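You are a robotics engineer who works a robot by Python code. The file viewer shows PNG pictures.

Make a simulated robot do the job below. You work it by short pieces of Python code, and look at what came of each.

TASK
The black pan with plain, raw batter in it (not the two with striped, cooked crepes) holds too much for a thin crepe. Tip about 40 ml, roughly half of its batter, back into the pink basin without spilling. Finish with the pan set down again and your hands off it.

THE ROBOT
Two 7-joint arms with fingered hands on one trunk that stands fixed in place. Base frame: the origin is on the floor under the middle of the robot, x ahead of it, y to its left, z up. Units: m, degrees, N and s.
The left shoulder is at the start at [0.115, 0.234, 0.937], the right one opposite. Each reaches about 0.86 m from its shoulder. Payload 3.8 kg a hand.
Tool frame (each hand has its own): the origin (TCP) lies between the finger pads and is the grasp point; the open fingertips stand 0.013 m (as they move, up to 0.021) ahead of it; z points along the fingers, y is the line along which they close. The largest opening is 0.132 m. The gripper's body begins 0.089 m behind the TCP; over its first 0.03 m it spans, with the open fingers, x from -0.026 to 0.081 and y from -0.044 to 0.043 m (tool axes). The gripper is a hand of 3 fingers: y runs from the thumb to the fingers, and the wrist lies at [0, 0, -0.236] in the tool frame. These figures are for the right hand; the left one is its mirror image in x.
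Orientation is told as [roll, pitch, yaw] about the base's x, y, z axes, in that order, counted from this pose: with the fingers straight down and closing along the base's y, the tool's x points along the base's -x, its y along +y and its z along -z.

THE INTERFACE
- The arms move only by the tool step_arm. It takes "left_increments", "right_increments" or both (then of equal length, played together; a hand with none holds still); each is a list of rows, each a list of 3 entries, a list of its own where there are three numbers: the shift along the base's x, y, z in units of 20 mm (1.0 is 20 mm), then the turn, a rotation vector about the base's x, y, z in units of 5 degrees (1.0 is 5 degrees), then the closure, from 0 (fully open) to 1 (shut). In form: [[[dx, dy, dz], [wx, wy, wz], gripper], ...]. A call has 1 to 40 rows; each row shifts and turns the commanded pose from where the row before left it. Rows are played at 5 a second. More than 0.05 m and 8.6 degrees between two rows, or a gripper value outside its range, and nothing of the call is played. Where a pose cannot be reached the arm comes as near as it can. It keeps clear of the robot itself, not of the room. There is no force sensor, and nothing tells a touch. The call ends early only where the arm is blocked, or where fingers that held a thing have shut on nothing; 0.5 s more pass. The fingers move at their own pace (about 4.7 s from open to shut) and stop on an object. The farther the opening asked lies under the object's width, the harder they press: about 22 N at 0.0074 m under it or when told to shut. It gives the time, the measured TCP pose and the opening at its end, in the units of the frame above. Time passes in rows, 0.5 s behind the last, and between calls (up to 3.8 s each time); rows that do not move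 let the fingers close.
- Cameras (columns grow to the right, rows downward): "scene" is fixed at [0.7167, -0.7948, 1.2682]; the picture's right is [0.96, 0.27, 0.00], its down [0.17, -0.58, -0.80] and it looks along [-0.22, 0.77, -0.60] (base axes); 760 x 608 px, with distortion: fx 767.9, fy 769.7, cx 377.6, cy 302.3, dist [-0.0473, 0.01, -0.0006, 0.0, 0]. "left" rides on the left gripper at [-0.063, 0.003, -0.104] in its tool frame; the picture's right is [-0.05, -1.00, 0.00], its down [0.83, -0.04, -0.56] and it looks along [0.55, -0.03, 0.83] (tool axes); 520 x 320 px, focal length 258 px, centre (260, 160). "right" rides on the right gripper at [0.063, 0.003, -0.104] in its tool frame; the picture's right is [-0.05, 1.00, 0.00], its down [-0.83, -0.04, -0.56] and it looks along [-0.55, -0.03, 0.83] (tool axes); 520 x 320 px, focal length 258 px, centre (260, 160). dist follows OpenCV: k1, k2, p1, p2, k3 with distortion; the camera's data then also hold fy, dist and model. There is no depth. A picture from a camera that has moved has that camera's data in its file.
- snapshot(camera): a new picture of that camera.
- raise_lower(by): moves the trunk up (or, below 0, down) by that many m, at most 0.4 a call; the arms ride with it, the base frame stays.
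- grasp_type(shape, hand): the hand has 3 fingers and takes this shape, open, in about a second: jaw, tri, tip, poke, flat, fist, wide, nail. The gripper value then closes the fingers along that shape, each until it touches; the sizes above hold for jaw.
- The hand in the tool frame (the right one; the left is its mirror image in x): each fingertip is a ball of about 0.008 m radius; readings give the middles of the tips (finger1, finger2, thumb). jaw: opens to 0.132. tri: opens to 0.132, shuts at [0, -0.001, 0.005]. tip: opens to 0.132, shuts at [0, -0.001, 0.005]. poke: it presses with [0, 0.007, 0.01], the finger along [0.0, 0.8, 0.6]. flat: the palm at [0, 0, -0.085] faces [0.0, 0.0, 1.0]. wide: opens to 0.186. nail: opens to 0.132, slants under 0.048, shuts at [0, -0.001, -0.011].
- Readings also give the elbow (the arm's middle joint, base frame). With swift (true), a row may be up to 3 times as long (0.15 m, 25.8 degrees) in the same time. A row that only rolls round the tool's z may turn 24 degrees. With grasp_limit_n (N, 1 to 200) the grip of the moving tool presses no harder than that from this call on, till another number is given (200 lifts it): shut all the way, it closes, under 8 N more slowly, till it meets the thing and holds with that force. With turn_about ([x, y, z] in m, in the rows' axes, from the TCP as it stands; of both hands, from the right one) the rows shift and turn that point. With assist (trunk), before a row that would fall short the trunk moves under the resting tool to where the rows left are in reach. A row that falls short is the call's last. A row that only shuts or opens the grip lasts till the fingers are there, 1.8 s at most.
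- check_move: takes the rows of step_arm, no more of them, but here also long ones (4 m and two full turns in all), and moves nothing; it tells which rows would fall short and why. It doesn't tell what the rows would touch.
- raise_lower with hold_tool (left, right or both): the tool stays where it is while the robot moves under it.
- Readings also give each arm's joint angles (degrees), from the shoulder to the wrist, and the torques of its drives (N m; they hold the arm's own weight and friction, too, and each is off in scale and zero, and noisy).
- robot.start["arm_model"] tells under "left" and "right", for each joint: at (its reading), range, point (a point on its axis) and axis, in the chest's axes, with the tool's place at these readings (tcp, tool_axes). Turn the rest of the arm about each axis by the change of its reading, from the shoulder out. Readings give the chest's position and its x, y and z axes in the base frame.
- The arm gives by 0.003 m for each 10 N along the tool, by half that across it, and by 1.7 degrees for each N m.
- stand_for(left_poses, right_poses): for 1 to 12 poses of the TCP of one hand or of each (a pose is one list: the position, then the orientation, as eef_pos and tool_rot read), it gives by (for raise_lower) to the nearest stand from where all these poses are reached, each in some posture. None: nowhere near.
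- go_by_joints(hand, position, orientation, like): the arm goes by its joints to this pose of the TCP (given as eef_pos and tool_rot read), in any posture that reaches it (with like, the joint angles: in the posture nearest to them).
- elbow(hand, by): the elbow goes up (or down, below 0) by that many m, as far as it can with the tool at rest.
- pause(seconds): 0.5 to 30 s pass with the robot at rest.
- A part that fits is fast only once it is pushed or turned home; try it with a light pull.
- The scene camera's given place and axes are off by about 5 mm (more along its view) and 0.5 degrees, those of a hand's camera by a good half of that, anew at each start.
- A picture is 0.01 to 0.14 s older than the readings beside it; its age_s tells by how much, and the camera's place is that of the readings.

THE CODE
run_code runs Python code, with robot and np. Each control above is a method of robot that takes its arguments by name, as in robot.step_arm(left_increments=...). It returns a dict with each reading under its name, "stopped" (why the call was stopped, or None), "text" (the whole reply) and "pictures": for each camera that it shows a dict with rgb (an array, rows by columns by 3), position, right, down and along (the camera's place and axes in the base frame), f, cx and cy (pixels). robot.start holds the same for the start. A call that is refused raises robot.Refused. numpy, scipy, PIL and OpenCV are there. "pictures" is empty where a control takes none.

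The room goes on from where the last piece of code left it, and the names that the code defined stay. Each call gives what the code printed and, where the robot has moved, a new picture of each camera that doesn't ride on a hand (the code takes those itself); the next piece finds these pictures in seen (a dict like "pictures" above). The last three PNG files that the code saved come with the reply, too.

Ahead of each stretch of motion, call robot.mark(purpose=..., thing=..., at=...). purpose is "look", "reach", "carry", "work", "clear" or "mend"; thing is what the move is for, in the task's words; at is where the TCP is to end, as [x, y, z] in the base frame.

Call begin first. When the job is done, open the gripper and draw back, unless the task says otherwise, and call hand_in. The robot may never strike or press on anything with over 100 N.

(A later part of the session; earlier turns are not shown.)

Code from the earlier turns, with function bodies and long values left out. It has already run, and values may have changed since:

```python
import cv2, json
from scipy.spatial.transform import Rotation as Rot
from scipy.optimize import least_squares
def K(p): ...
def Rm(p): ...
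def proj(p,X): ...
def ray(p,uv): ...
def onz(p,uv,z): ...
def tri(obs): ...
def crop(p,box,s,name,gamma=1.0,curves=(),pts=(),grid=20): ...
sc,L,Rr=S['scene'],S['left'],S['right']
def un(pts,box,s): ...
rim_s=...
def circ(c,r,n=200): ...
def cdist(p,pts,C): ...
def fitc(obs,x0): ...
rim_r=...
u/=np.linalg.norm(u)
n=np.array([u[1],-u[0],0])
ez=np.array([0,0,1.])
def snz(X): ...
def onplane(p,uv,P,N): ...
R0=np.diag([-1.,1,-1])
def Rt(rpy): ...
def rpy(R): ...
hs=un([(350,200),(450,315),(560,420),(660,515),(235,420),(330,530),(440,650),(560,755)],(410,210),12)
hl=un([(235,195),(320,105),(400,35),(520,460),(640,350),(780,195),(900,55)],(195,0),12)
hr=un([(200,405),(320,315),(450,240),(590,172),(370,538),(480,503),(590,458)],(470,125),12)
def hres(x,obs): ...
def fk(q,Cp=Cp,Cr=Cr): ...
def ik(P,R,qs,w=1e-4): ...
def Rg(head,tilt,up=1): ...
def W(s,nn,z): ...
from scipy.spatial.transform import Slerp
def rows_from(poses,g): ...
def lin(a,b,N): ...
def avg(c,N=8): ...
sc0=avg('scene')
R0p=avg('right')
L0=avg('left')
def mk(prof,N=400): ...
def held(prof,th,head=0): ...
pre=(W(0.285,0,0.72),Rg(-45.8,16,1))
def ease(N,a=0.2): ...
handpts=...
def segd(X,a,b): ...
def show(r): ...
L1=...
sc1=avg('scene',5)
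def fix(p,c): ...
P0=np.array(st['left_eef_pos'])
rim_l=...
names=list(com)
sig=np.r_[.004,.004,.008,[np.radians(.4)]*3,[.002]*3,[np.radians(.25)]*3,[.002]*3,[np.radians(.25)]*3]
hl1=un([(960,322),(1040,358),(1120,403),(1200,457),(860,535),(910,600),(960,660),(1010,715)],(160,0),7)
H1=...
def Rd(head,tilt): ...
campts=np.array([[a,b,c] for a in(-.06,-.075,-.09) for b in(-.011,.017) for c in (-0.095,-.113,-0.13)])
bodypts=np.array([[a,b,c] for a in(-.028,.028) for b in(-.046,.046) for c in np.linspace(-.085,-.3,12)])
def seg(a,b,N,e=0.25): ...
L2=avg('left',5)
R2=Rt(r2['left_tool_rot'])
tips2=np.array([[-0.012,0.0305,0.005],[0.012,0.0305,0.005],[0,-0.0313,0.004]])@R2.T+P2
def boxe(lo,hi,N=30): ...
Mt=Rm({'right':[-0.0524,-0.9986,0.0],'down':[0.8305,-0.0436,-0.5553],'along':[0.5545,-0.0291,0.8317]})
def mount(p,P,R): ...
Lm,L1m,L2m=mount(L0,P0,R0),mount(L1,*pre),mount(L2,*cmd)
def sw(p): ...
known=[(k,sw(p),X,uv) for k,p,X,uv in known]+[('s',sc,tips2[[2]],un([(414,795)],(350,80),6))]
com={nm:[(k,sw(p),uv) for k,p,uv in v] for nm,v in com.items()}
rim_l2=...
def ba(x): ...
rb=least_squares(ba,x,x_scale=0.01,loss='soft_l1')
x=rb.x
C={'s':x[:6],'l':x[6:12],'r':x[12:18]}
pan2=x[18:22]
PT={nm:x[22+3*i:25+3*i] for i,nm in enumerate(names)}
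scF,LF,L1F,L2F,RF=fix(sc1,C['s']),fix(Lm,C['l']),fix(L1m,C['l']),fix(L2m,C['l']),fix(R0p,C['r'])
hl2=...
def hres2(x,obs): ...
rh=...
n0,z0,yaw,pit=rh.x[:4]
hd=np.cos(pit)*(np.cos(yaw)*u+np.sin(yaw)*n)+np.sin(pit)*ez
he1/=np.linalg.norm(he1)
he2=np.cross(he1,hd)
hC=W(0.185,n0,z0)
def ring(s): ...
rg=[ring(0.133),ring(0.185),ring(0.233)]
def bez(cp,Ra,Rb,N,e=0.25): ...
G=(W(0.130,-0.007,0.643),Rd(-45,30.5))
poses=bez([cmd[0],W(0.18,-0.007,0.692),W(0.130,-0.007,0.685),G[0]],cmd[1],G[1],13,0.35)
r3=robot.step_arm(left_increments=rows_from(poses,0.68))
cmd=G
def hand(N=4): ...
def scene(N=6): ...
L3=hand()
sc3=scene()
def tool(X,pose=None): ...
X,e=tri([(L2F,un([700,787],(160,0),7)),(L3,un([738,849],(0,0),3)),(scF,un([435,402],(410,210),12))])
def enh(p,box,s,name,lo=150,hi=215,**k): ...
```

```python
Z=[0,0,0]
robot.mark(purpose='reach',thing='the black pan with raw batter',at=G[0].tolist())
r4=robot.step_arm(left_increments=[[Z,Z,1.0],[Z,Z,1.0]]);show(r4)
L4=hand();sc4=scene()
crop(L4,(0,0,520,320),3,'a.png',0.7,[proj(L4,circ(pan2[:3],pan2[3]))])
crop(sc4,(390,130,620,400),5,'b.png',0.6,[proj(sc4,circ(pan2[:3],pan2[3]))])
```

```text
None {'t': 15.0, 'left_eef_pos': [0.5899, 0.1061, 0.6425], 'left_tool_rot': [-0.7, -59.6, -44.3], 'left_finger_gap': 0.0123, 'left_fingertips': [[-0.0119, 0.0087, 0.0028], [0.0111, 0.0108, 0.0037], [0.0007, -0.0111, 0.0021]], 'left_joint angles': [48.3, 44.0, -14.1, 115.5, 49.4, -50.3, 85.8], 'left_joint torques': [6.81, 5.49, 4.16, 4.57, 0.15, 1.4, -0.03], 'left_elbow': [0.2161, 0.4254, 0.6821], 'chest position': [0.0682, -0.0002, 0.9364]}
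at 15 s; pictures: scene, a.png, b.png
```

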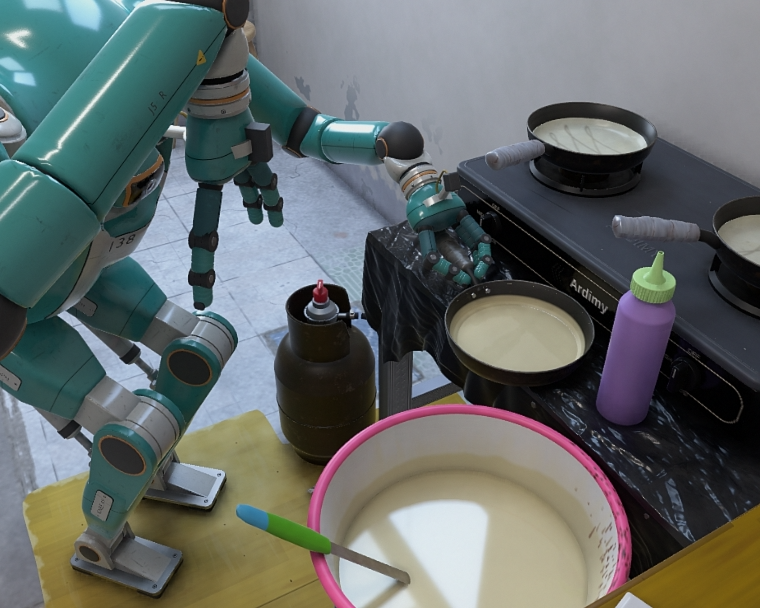

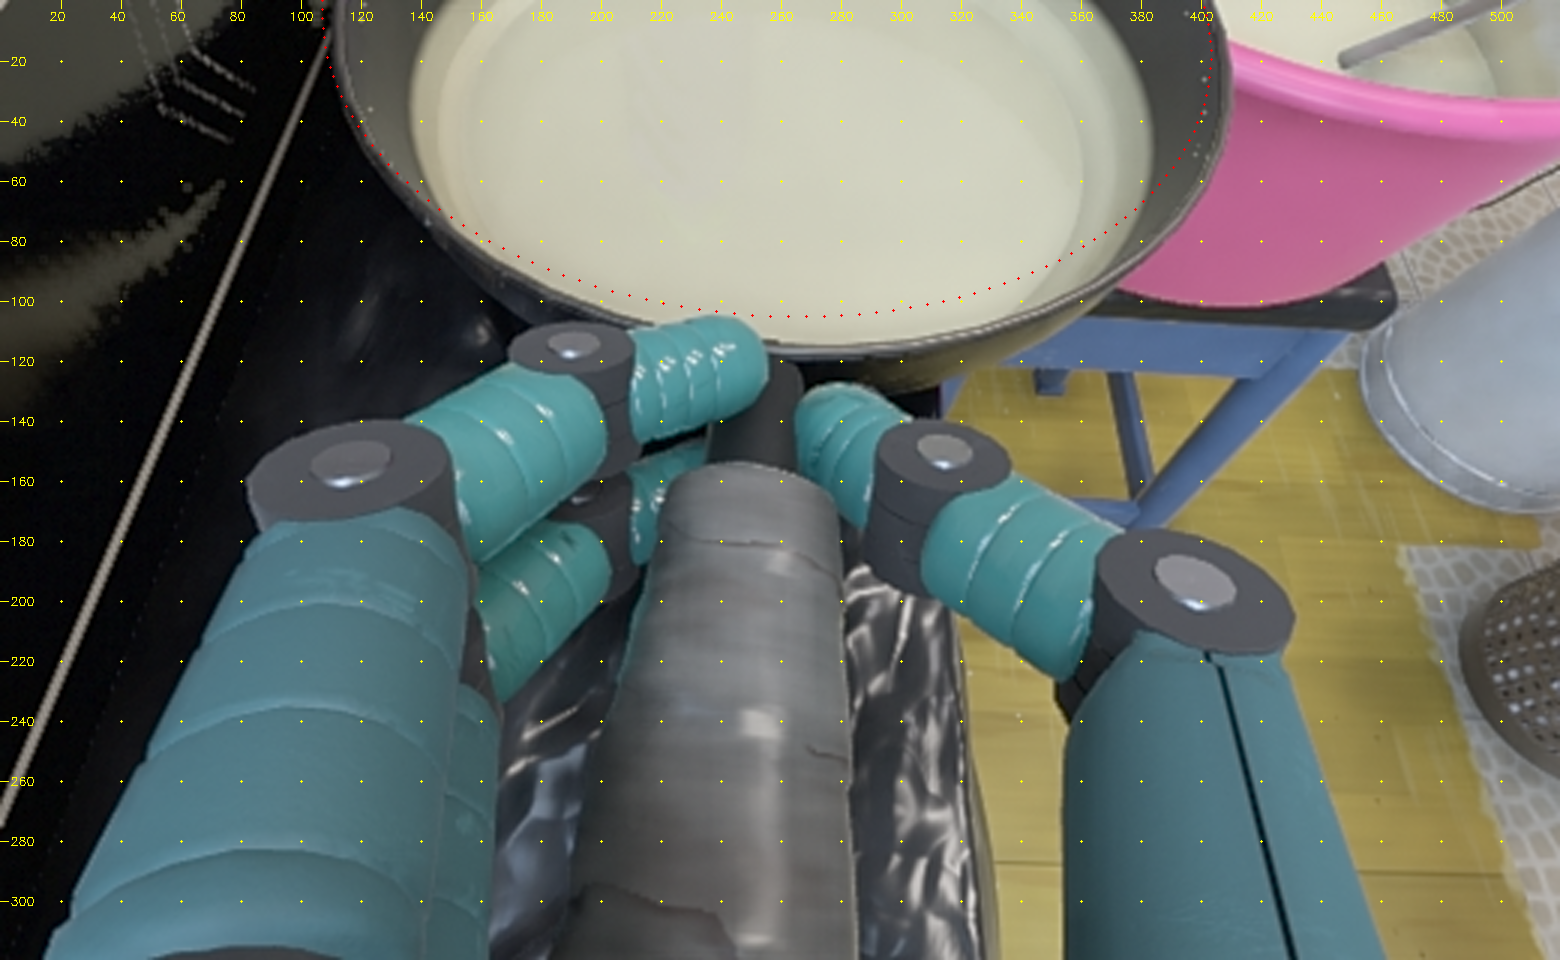

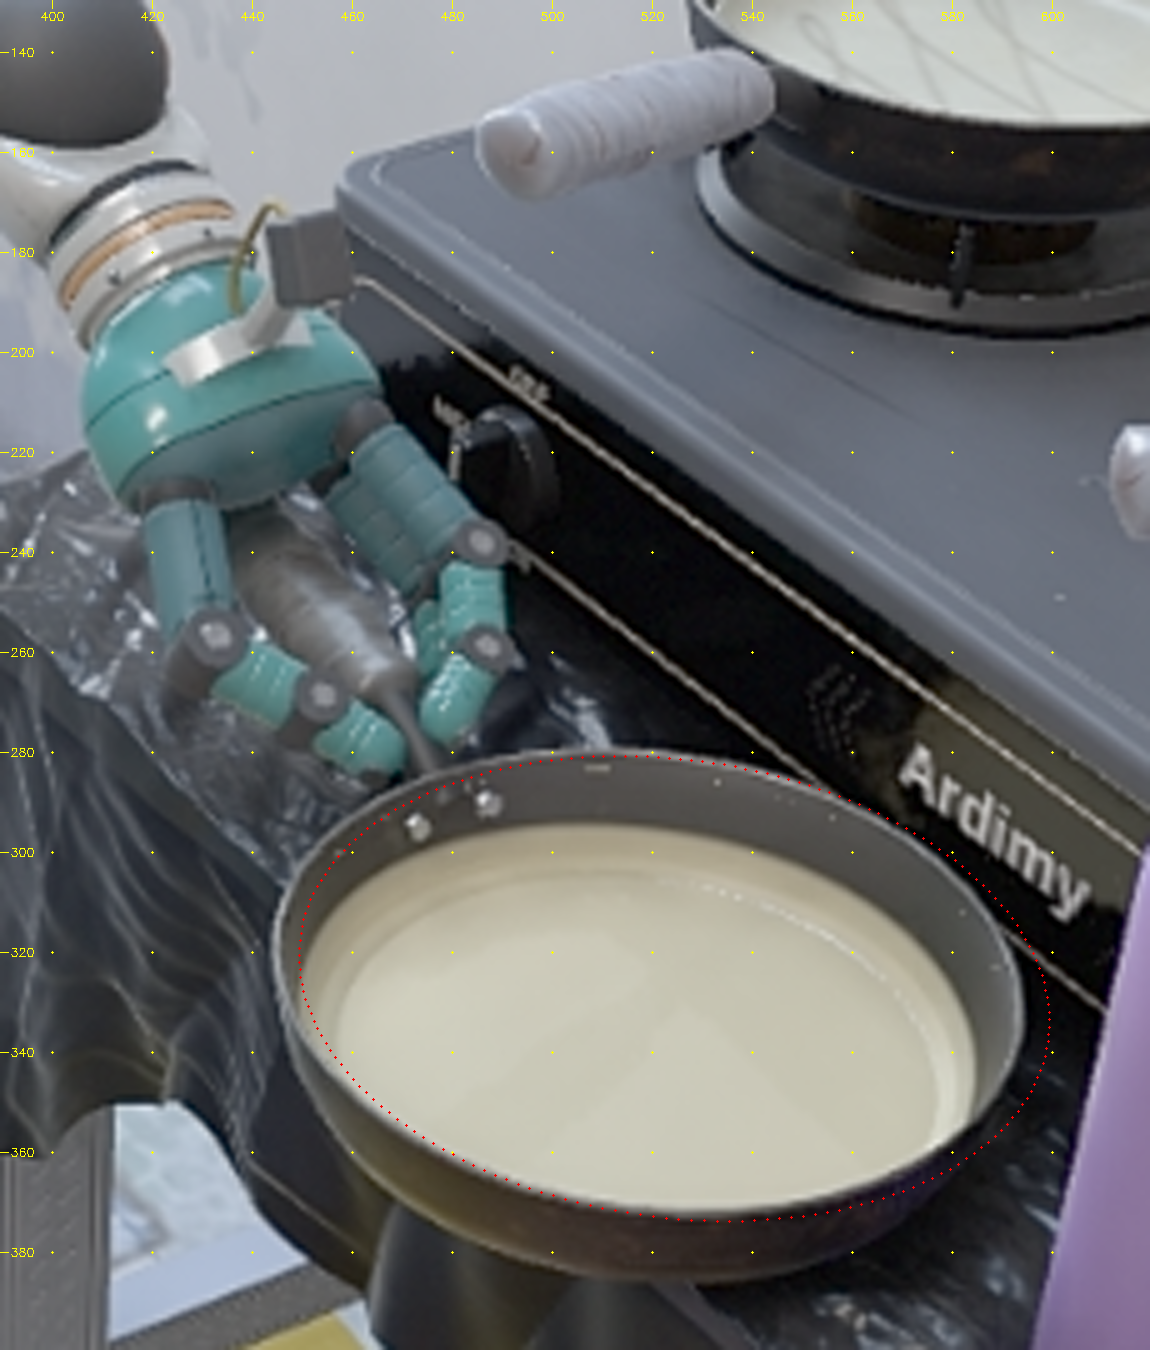

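```python
T1=(W(0.132,-0.015,0.671),Rd(-45,29))
poses=bez([cmd[0],W(0.130,-0.007,0.660),T1[0]],cmd[1],T1[1],7,0.4)
robot.mark(purpose='carry',thing='the black pan with raw batter',at=T1[0].tolist())
r5=robot.step_arm(left_increments=rows_from(poses,1.0));show(r5);cmd=T1
def meas(r): return (np.array(r['left_eef_pos']),Rt(r['left_tool_rot']))
def hand(r,N=4): return fix(mount(avg('left',N),*meas(r)),C['l'])
L5=hand(r5);sc5=scene()
crop(L5,(0,0,520,320),3,'a.png',0.7)
crop(sc5,(380,130,620,400),5,'b.png',0.6)
```

```text
None {'t': 16.9, 'left_eef_pos': [0.5843, 0.1027, 0.6695], 'left_tool_rot': [0.1, -60.8, -44.9], 'left_finger_gap': 0.0087, 'left_fingertips': [[-0.0127, 0.0001, -0.0001], [0.0119, 0.0113, 0.0059], [-0.0002, -0.0099, 0.0015]], 'left_joint angles': [48.7, 44.3, -12.4, 119.5, 48.5, -52.8, 88.5], 'left_joint torques': [8.82, 5.08, 5.58, 5.98, 0.17, 2.58, 0.14], 'left_elbow': [0.2216, 0.4272, 0.6859], 'chest position': [0.0683, -0.0002, 0.9364]}
at 18 s; pictures: scene, a.png, b.png
```

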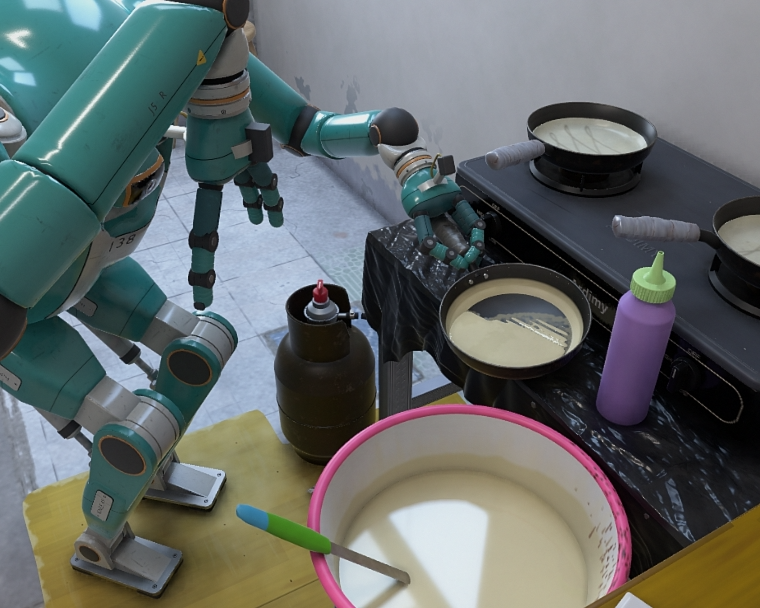

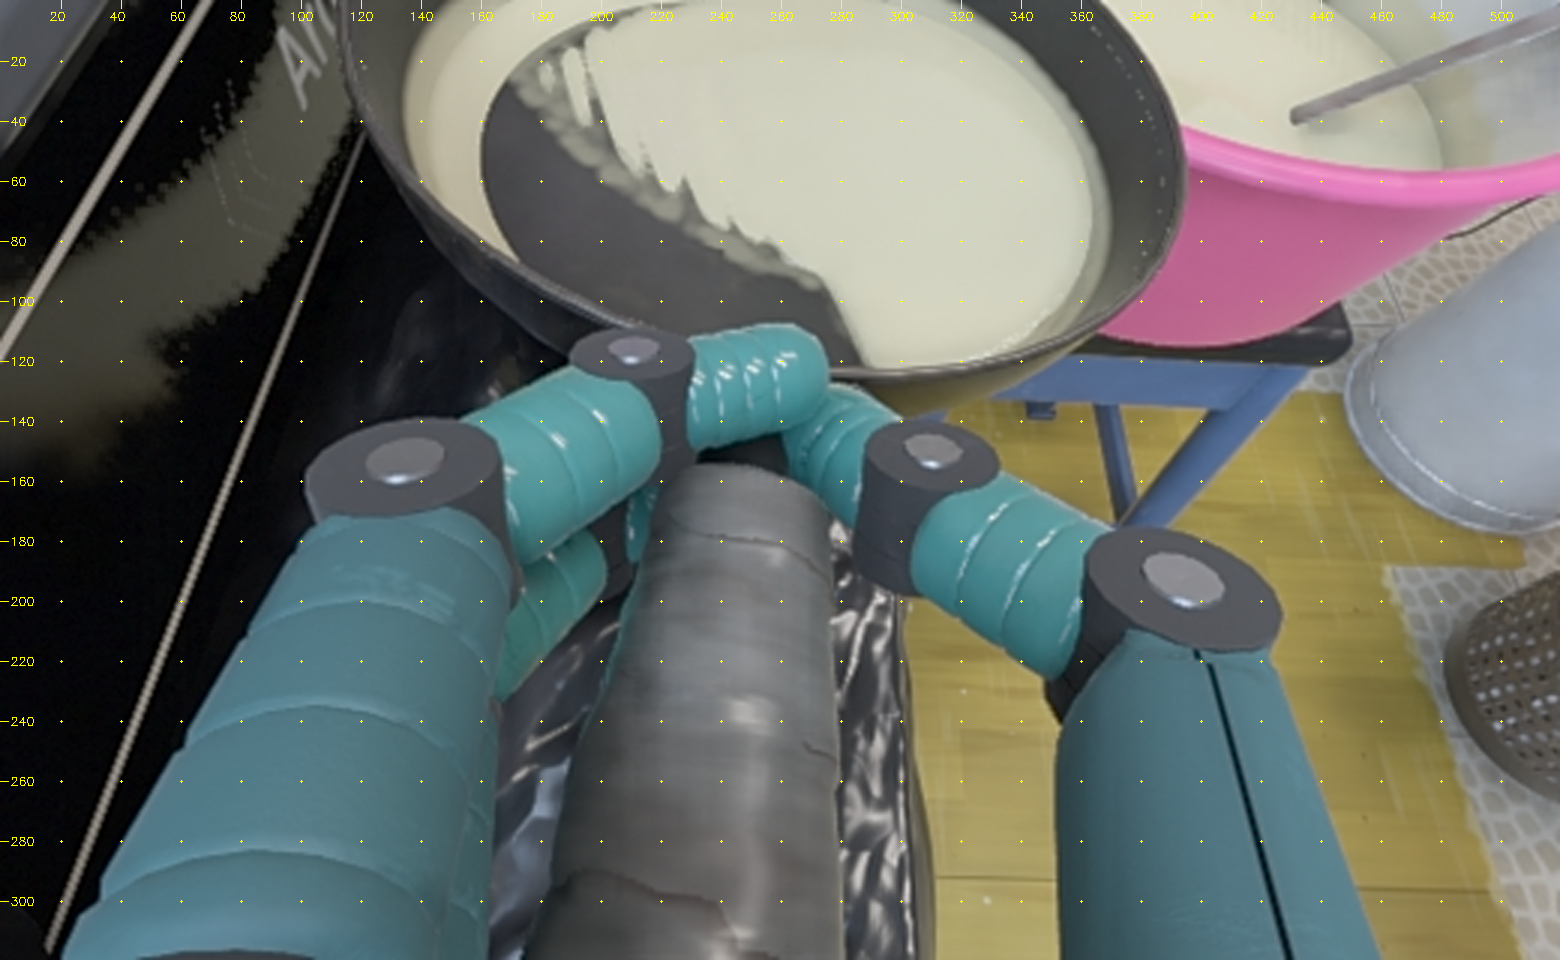

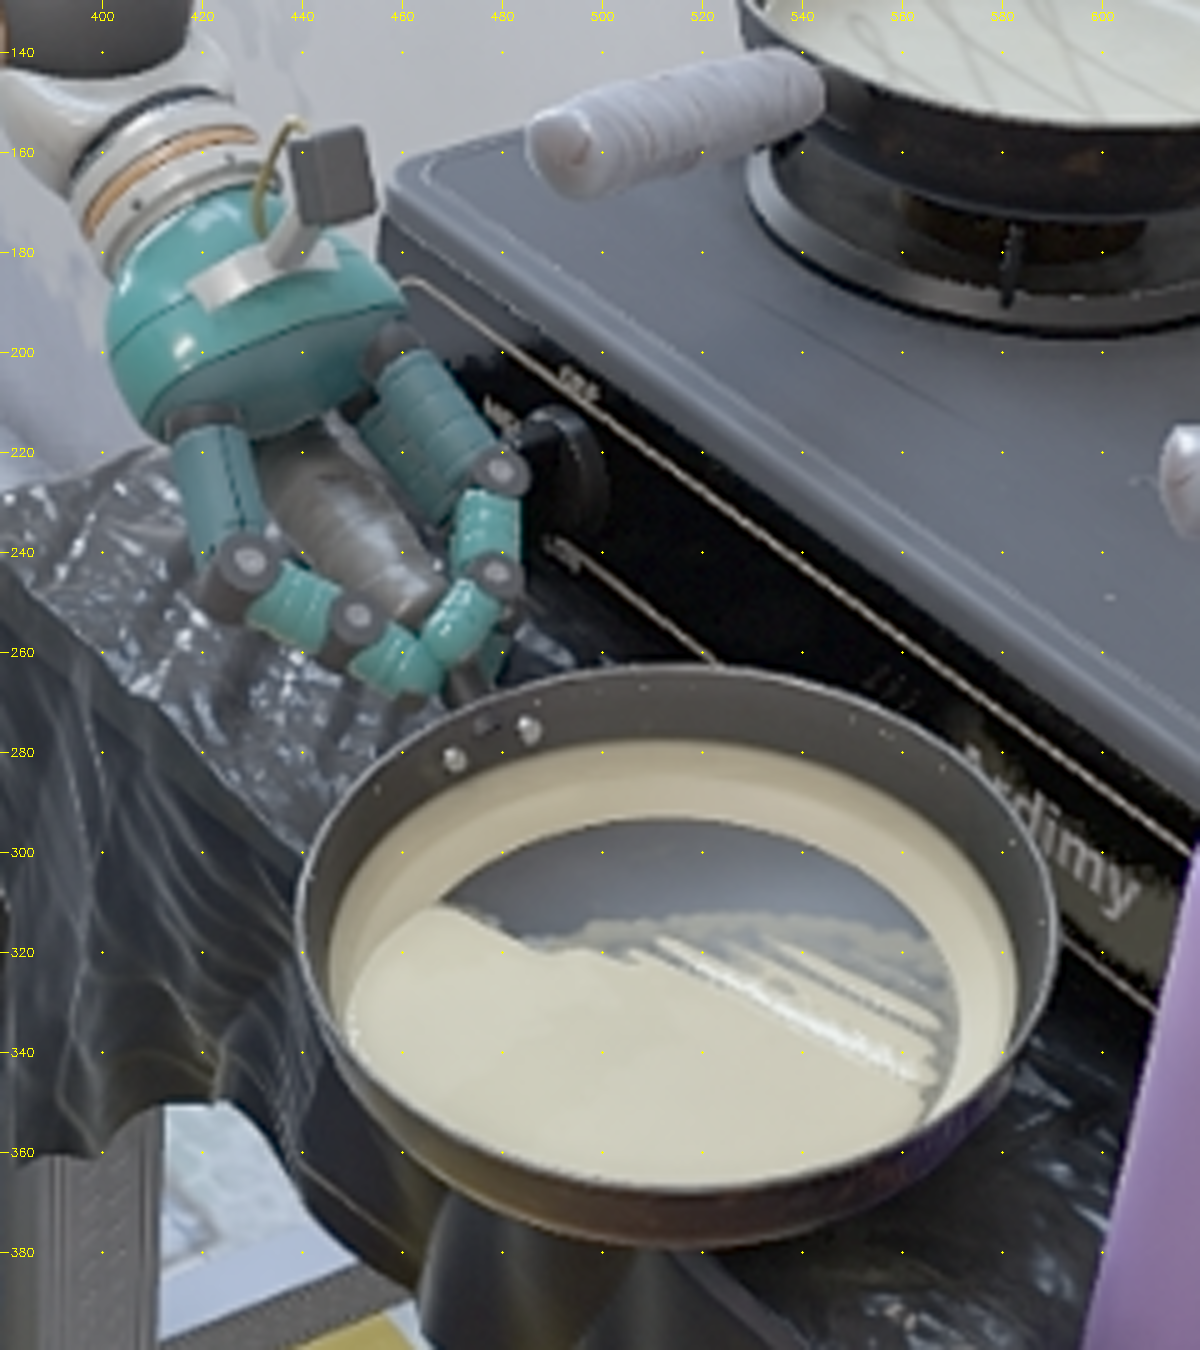

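```python
from scipy.ndimage import map_coordinates
# pan frame: origin rim centre, x toward the far lip, z up
def Rp(head,pitch,roll): return Rot.from_euler('ZYX',[head,pitch,roll],degrees=True).as_matrix()
def pring(c,R,r,h=0,N=200,a0=0,a1=360):
    t=np.radians(np.linspace(a0,a1,N));return np.c_[r*np.cos(t),r*np.sin(t),np.full(N,h)]@R.T+c
# profile rings at rest
b=(440,275)
rimS=un([(92,430),(120,300),(200,203),(330,122),(500,73),(700,60),(900,87),(1080,138),(1250,228),(1380,365),(1432,520),(1400,665),(1290,780),(1100,863),(850,891),(600,862),(380,775),(220,660)],b,9)
rimL=un([(325,30),(345,115),(410,200),(480,248),(680,312),(800,323),(920,312),(1040,272),(1130,213),(1190,130),(1207,50)],(0,0),3)
coatS=un([(128,500),(165,380),(280,272),(450,205),(650,188),(850,207),(1050,275),(1230,395),(1335,545),(1352,660)],b,9)
coatL=un([(420,10),(398,80),(410,160),(440,212),(1100,30),(1128,100),(1127,180),(1100,232)],(0,0),3)
midS=un([(170,500),(230,385),(350,305),(500,262),(680,250),(860,275),(1050,345),(1200,450),(1300,580),(1316,680)],b,9)
midL=un([(275,10),(228,80),(211,170),(220,270),(255,355),(1230,20),(1290,110),(1325,220),(1315,320),(1270,410)],(100,0),5)
liqS=un([(195,580),(215,480),(300,385),(450,318),(650,294),(830,308),(1000,362),(1140,445),(1250,570),(1280,700)],b,9)
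liqL=un([(335,10),(280,90),(260,190),(272,290),(320,380),(1180,20),(1250,115),(1284,230),(1270,340),(1220,425)],(100,0),5)
liqs={'coat':(coatS,coatL),'mid':(midS,midL),'liq':(liqS,liqL)}
L3m=fix(mount(L3,*meas(r3)),C['l'])
for LL in (L3,L3m):
    c,res=fitc([(scF,rimS),(LL,rimL)],pan2);print('rim',c,res)
    for k,(a,bb) in liqs.items():
        cc,res=fitc([(scF,a),(LL,bb)],pan2);print(k,cc,'dh',round(cc[2]-c[2],4),np.abs(res).max())
rim5S=un([(299,920),(325,825),(400,740),(520,685),(680,664),(830,690),(950,752),(1030,840),(1055,940),(1025,1045),(930,1130),(800,1180),(680,1191),(540,1163),(420,1100),(335,1020)],(380,130),5)
rim5L=un([(345,30),(365,120),(430,210),(520,285),(860,374),(980,366),(1090,330),(1160,262),(1183,170),(1160,80),(1115,10)],(0,0),3)
def fitpose(obs,x0,head):
    f=lambda x:np.concatenate([cdist(p,pts,pring(x[:3],Rp(head,x[3],x[4]),r,h)) for p,pts,r,h in obs])
    r=least_squares(f,x0,x_scale=[.01]*3+[3,3]);return r.x,r.fun.round(1)
for obs in ([(sc5,rim5S,c[3],0)],[(sc5,rim5S,c[3],0),(L5,rim5L,c[3],0)]):
    p5,res=fitpose(obs,np.r_[pan2[:3]+[0,0,.02],3,8],-46);print(p5,snz(p5[:3]),res)
bot=snz(pring(p5[:3],Rp(-46,*p5[3:]),0.072,-0.040));print('lowest over table',bot[bot[:,1]>-0.045,2].min(),'rest',c[2]-0.04)
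```

```text
rim [0.6786 0.0212 0.6405 0.0981] [-0.1 -0.1 -0.3 -0.1 -0.1 -0.1 -0.4  0.1  0.5  0.1 -0.3  0.1  0.2  0.1 -0.1  0.1 -0.5 -0.8 -1.3  0.1  1.3  0.9 -0.7 -0.2  0.1 -0.3 -0.2 -0.1  1.1]
coat [0.6768 0.0219 0.6197 0.0907] dh -0.0208 1.0
mid [0.6784 0.0222 0.6114 0.0863] dh -0.0291 1.5
liq [0.6788 0.021  0.6078 0.0813] dh -0.0327 1.2
rim [0.6786 0.0211 0.6406 0.098 ] [-0.  -0.  -0.2 -0.  -0.1 -0.1 -0.4  0.1  0.5  0.1 -0.3  0.1  0.2  0.2 -0.   0.2 -0.4 -0.7 -1.8  0.2  1.5  1.2 -0.6 -0.3 -0.  -0.5 -0.4 -0.1  1.3]
coat [0.6767 0.0217 0.6197 0.0906] dh -0.0209 0.8
mid [0.6782 0.0219 0.6115 0.0862] dh -0.0292 1.2
liq [0.6786 0.0207 0.6078 0.0812] dh -0.0328 0.7
[0.6649 0.0206 0.6593 4.1648 6.535 ] [[ 0.0163 -0.0121  0.6593]] [ 0.7 -0.1 -0.1 -0.4  0.   0.2  0.2  0.2 -0.4  0.1 -0.2  0.3  0.7 -0.2 -1.   0.1]
[0.6643 0.0194 0.6592 2.9848 6.782 ] [[ 0.0159 -0.0133  0.6592]] [ 0.1  0.1  0.9  0.8  1.2  1.1  0.8  0.5 -0.   0.7  0.5  0.8  0.8 -0.5 -1.8 -0.9 -1.7 -1.3 -0.3  1.7 -0.6  0.1  1.2 -0.2 -1.5 -0.5  1.3]
lowest over table 0.6121113610028774 rest 0.6006359684495773
at 18 s; pictures: none, as the robot has not moved
```

```python
L5b=hand(r5,6);sc5b=scene()
def flow(a,b,pts):
    g=lambda p:cv2.cvtColor(p['rgb'].astype(np.uint8),cv2.COLOR_RGB2GRAY)
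    pts=np.array(pts,np.float32).reshape(-1,1,2);q,s,e=cv2.calcOpticalFlowPyrLK(g(a),g(b),pts,None,winSize=(21,21));return (q-pts)[:,0].round(2).tolist()
print(flow(L5,L5b,[(215,297),(270,250),(245,178),(165,70),(140,55),(365,85),(310,122)]))
print(flow(sc5,sc5b,[(471,281),(485,275),(575,350),(447,330)]))
rr=robot.snapshot(camera='left');print(rr['text'][:600])
crop(L5b,(100,0,410,160),5,'a.png',0.8,grid=10)
crop(sc5b,(430,255,600,385),9,'b.png',0.7,grid=10)
```

```text
[[-0.23000000417232513, -0.07000000029802322], [0.07000000029802322, 0.07000000029802322], [-0.20000000298023224, -0.019999999552965164], [0.03999999910593033, 0.05000000074505806], [0.05999999865889549, 0.1599999964237213], [0.10999999940395355, -0.25], [0.05999999865889549, 0.03999999910593033]]
[[-0.019999999552965164, 0.0], [0.019999999552965164, -0.009999999776482582], [-0.10000000149011612, 0.07999999821186066], [0.03999999910593033, 0.05999999865889549]]
taken
at 18 s; pictures: a.png, b.png
```

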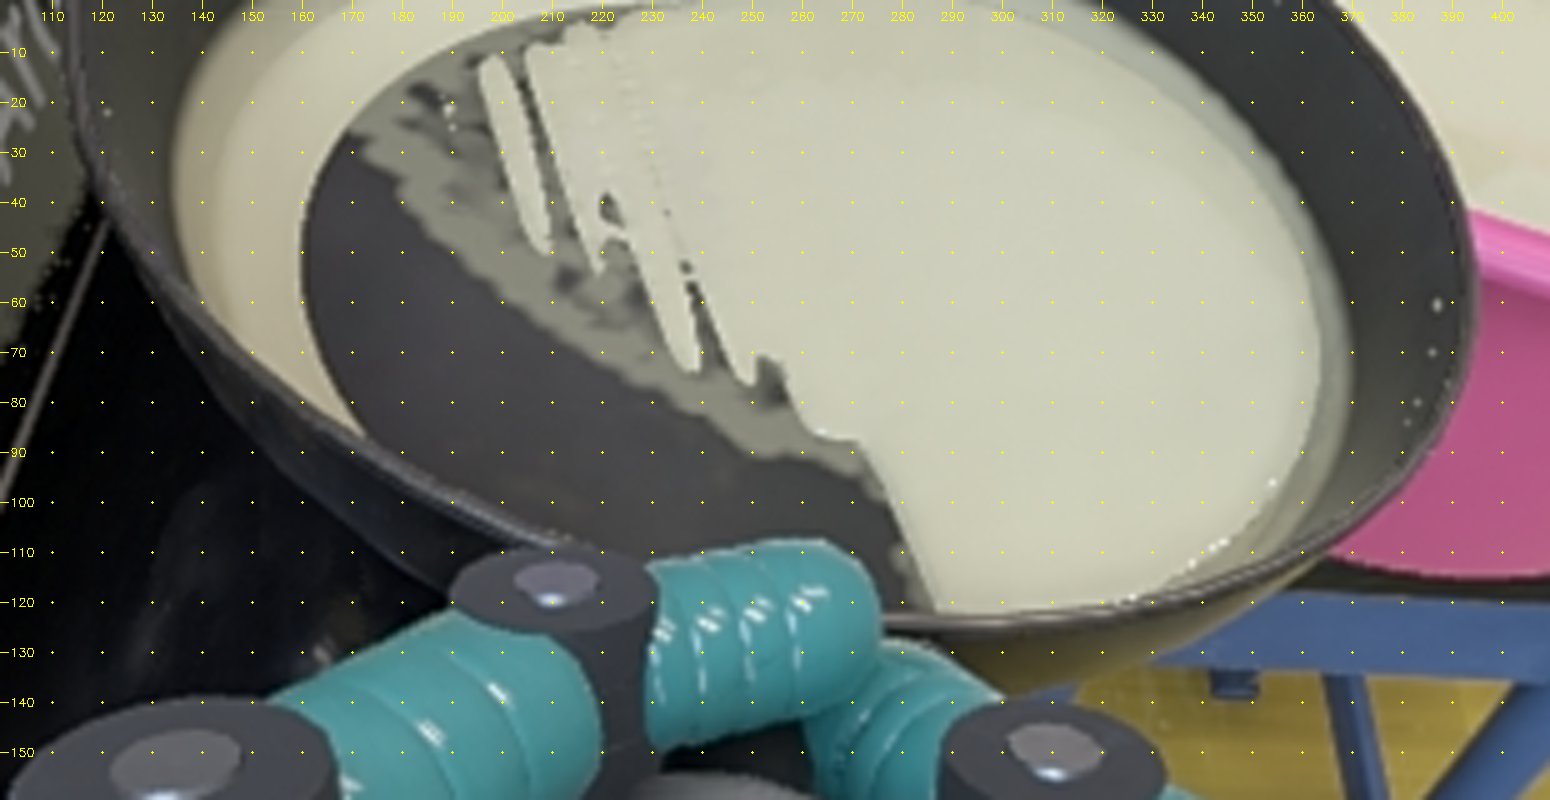

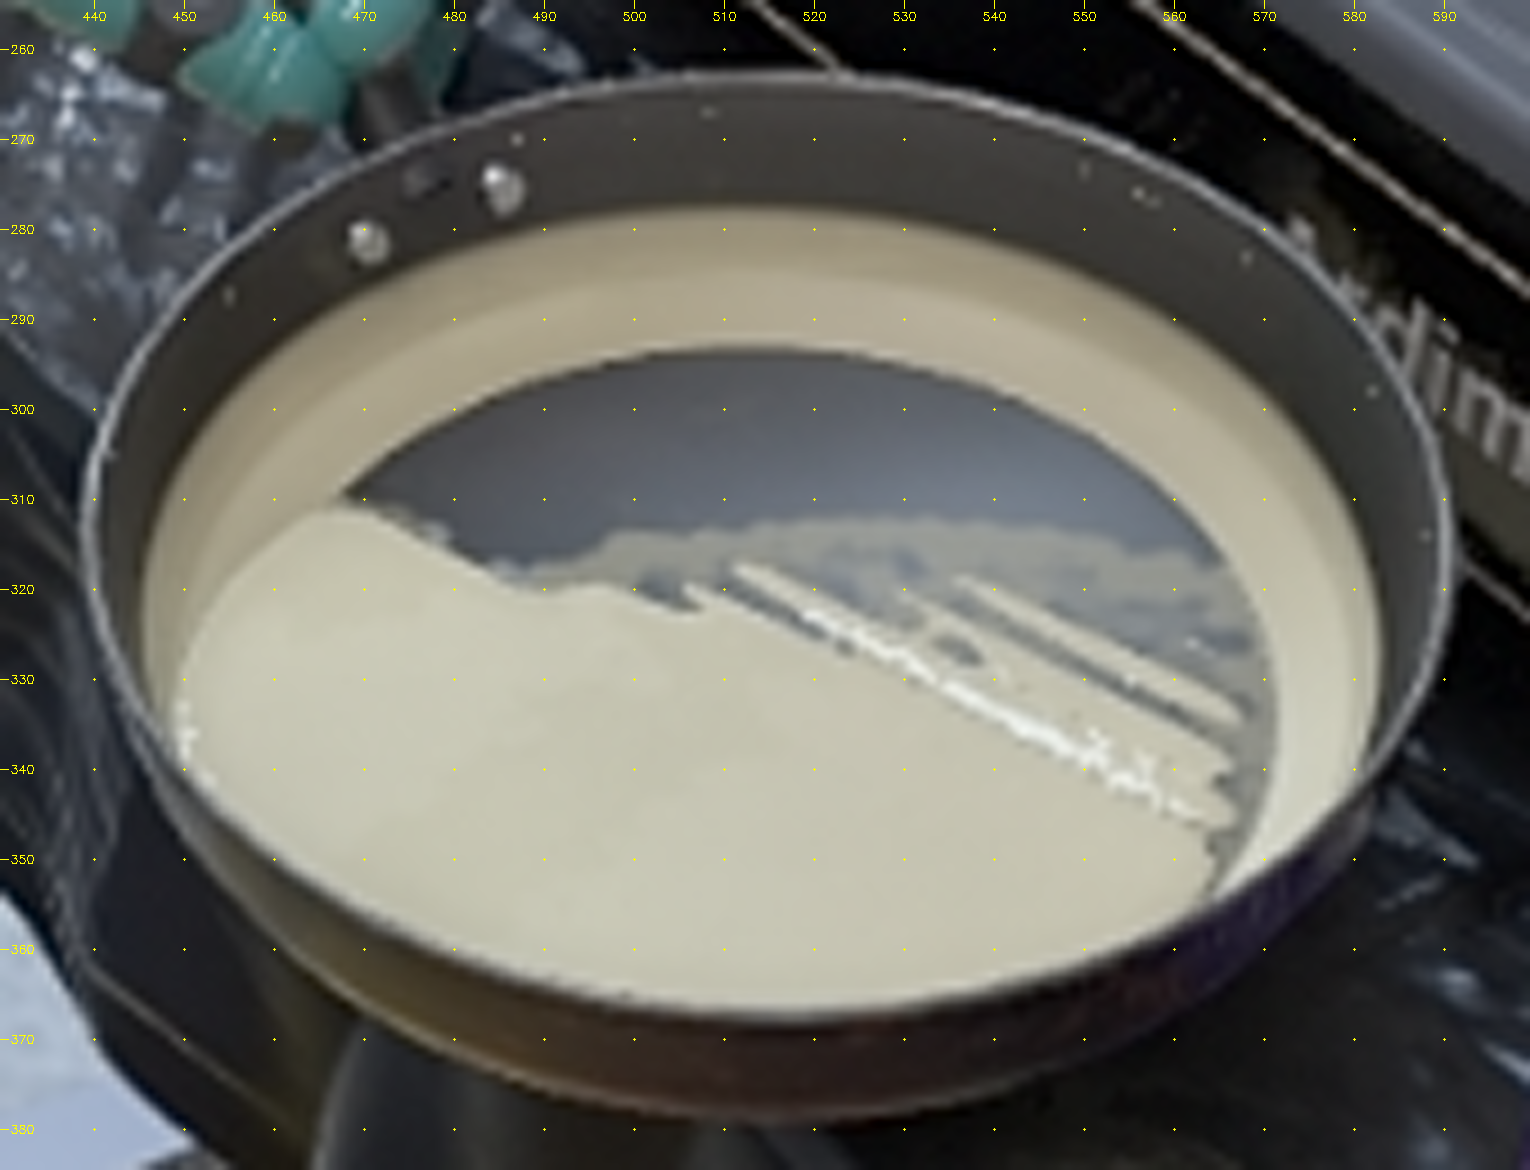

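```python
b=(430,255)
rim5S=un([(90,540),(120,400),(210,280),(360,170),(550,100),(770,76),(980,102),(1170,175),(1330,300),(1425,450),(1445,600),(1395,740),(1260,880),(1050,985),(800,1016),(560,985),(340,900),(180,770)],b,9)
coat5S=un([(142,620),(175,470),(290,330),(480,237),(720,205),(950,235),(1150,325),(1310,470),(1380,640),(1365,770)],b,9)
mid5S=un([(260,455),(400,345),(580,284),(750,270),(950,298),(1130,380),(1270,505),(1340,660)],b,9)
bot5S=un([(345,490),(450,415),(600,362),(760,346),(930,372),(1080,437),(1200,540),(1270,670),(1268,790),(1220,885)],b,9)
rim5L=un([(75,30),(95,170),(160,290),(290,420),(450,510),(920,620),(1100,612),(1280,560),(1410,465),(1468,320),(1450,170),(1380,40)],(100,0),5)
coat5L=un([(235,20),(185,100),(171,190),(190,290),(1180,35),(1270,130),(1335,250),(1354,370),(1325,480)],(100,0),5)
bot5L=un([(560,12),(450,52),(355,125),(308,210),(305,300),(355,420)],(100,0),5)
RR=0.098
def f(x):
    R=Rp(-46,x[3],x[4]);o=[]
    for (a,bb),r,h in [((rim5S,rim5L),RR,0),((coat5S,coat5L),x[5],x[6]),((bot5S,bot5L),x[7],x[8])]:
        o+=[cdist(sc5b,a,pring(x[:3],R,r,h)),cdist(L5b,bb,pring(x[:3]+x[9:12],R,r,h))*0.7]
    o.append(cdist(sc5b,mid5S,pring(x[:3],R,0.0862,-0.0292)))
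    return np.concatenate(o+[x[9:12]/0.002])
r=least_squares(f,np.r_[p5,0.09,-0.021,0.072,-0.037,0,0,0],x_scale=[.01]*3+[3,3]+[.01]*7);print(r.x,r.fun.round(1));p5=r.x[:5];off5=r.x[9:12]
Rpan=Rp(-46,*p5[3:])
rv=(onplane(sc5b,un([(368,243),(503,188)],b,9),p5[:3]-0.013*Rpan[:,2],Rpan[:,2])-p5[:3])@Rpan;print('rivets',rv,np.degrees(np.arctan2(-rv.mean(0)[1],-rv.mean(0)[0])))
hb=r.x[8]
E=onplane(sc5b,un([(370,515),(490,578),(700,640),(1150,815)],b,9),p5[:3]+hb*Rpan[:,2],Rpan[:,2]);print('edge z',E[:,2])
E2=onplane(L5b,un([(870,455),(932,605),(790,385)],(100,0),5),p5[:3]+off5+hb*Rpan[:,2],Rpan[:,2])-off5;print('edge z',E2[:,2])
def vol(prof,c,R,zl):
    prof=np.array(prof);N=400;h=prof[0,1]+(np.arange(N)+.5)/N*(prof[-1,1]-prof[0,1]);r=np.interp(h,prof[:,1],prof[:,0]);dh=h[1]-h[0]
    ct=R[2,2];stt=np.sqrt(1-ct*ct);d=np.clip((c[2]+h*ct-zl)/stt/r,-1,1)
    return (r*r*(np.arccos(d)-d*np.sqrt(1-d*d))).sum()*dh*1e6
prof=[(0.074,-0.037),(0.0812,-0.0332),(0.0862,-0.0292),(0.0908,-0.021),(0.097,0)]
print([round(vol(prof,p5[:3],Rpan,z),1) for z in np.r_[E[:,2],E2[:,2]]])
def hold(prof,th,head=0): R=Rp(0,th,0);return vol(prof,np.zeros(3),R,-prof[-1][0]*np.sin(np.radians(th))+head)
print([(t,round(hold(prof,t)),round(hold(prof,t,0.002))) for t in range(24,50,2)])
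```

```text
[ 0.6641  0.0188  0.6592  2.816   6.6647  0.0907 -0.0189  0.0764 -0.0358  0.0009  0.0001 -0.0003] [-0.3 -0.5 -1.  -0.4  0.3  0.9  1.2  1.   0.2 -0.2 -0.1 -0.3 -0.2  0.8  0.4  0.1  0.2  0.3 -0.7 -0.6  0.2  0.9  0.3 -0.4  0.   0.3  0.3 -1.  -0.4  0.9 -0.2
  0.4  1.2  0.9  0.1 -0.3 -1.3 -1.4 -0.3  0.5 -0.6 -0.   0.1  0.5  1.3  0.4 -0.5 -0.6  0.1 -1.  -0.6 -0.2  0.2  0.2  0.  -0.2  0.3  0.4  0.2  0.5  0.2  0.1
  0.2 -0.1 -0.2 -0.1  0.5  0.5  0.5  0.5 -0.2 -0.5 -0.3  0.5  0.1 -0.2]
rivets [[-0.0945 -0.0063 -0.013 ]
 [-0.0938  0.0184 -0.013 ]] -3.6651119276173114
edge z [0.6237 0.6235 0.6243 0.625 ]
edge z [0.6238 0.6241 0.6247]
[np.float64(58.9), np.float64(56.6), np.float64(67.1), np.float64(76.9), np.float64(60.9), np.float64(64.1), np.float64(73.4)]
[(24, 134, 158), (26, 114, 136), (28, 98, 118), (30, 85, 102), (32, 73, 89), (34, 63, 78), (36, 54, 68), (38, 47, 59), (40, 40, 52), (42, 34, 45), (44, 29, 39), (46, 25, 34), (48, 21, 29)]
at 18 s; pictures: none, as the robot has not moved
```

```python
Rpan=Rpan@Rot.from_euler('z',-2.5,degrees=True).as_matrix()
def setrel(c,R):
    global relp,relR
    relp=(c-cmd[0])@cmd[1];relR=cmd[1].T@R
setrel(p5[:3],Rpan)
def tcp_for(c,R): Rt_=R@relR.T;return (c-Rt_@relp,Rt_)
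def pan_of(pose): return (pose[0]+pose[1]@relp,pose[1]@relR)
HEAD=-62
lip0=np.array([0.665,-0.258,0.672]);R_l=Rp(HEAD,3,0);c_l=lip0-RR*R_l[:,0]
pp=bez([p5[:3],p5[:3]+[-0.03,-0.03,0.02],c_l+[0,0.08,0.003],c_l],Rpan,R_l,20,0.35)
poses=[tcp_for(*p) for p in pp]
print('handle1',min(segd(p+np.r_[campts,bodypts]@r.T,*H1).min()-0.012 for p,r in poses))
print('bottle',min(np.linalg.norm(c[:2]-PT['bottle'][:2]) for c,R in pp)-0.1-0.031)
print('bottom z',np.array([pring(c,R,0.078,-0.039)[:,2].min() for c,R in pp]).round(3))
def tilt_pose(th,lip): R=Rp(HEAD,th,0);return tcp_for(lip-RR*R[:,0],R)
lip1=np.array([0.665,-0.258,0.603])
tp=[tilt_pose(t,lip0+(lip1-lip0)*min(1,(t-3)/24)) for t in np.linspace(3,48,16)[1:]]
print('right hand',min(segd(p+np.r_[campts,bodypts,handpts]@r.T,np.array([0.406,-0.155,0.85]),np.array([0.406,-0.22,1.1])).min() for p,r in poses+tp))
ck=robot.check_move(left_increments=rows_from(poses+tp,1.0))['text'];print(ck)
if 'every row' in ck:
    robot.mark(purpose='carry',thing='the black pan with raw batter',at=poses[-1][0].tolist())
    r6=robot.step_arm(left_increments=rows_from(poses,1.0));show(r6);cmd=poses[-1]
    L6=hand(r6);sc6=scene();c6,R6=pan_of(cmd)
    print(flow(L5b,L6,[(215,297),(270,250),(245,178),(140,55),(310,122)]))
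    crop(L6,(0,0,520,320),3,'a.png',0.7,[proj(L6,pring(c6,R6,RR))])
    crop(sc6,(330,200,640,500),4,'b.png',0.7,[proj(sc6,pring(c6,R6,RR))])
```

```text
handle1 0.02763288964622729
bottle 0.040579266862527524
bottom z [0.611 0.611 0.613 0.615 0.618 0.621 0.624 0.627 0.629 0.631 0.632 0.633 0.634 0.635 0.635 0.635 0.635 0.634 0.634 0.634 0.634]
right hand 0.11377674760622526
every row is in reach
left fingertips at the last pose, as now bent (base frame): [[0.602, -0.147, 0.769], [0.599, -0.122, 0.758], [0.587, -0.144, 0.765]]
None {'t': 22.1, 'left_eef_pos': [0.5606, -0.0701, 0.6895], 'left_tool_rot': [-13.2, -60.0, -46.8], 'left_finger_gap': 0.0082, 'left_fingertips': [[-0.012, 0.0016, 0.0025], [0.0124, 0.013, 0.0039], [0.0, -0.0088, 0.0023]], 'left_joint angles': [65.8, 29.6, -26.6, 111.8, 47.5, -59.2, 91.8], 'left_joint torques': [12.61, 0.93, 4.8, 6.12, 0.18, 2.32, 0.15], 'left_elbow': [0.2965, 0.3243, 0.6735], 'chest position': [0.0681, 0.0007, 0.9354]}
[[-1.7100000381469727, 106.19000244140625], [39.43000030517578, -4.690000057220459], [-1.690000057220459, 0.30000001192092896], [28.34000015258789, 65.0199966430664], [-5.929999828338623, 0.49000000953674316]]
at 22 s; pictures: scene, a.png, b.png
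```

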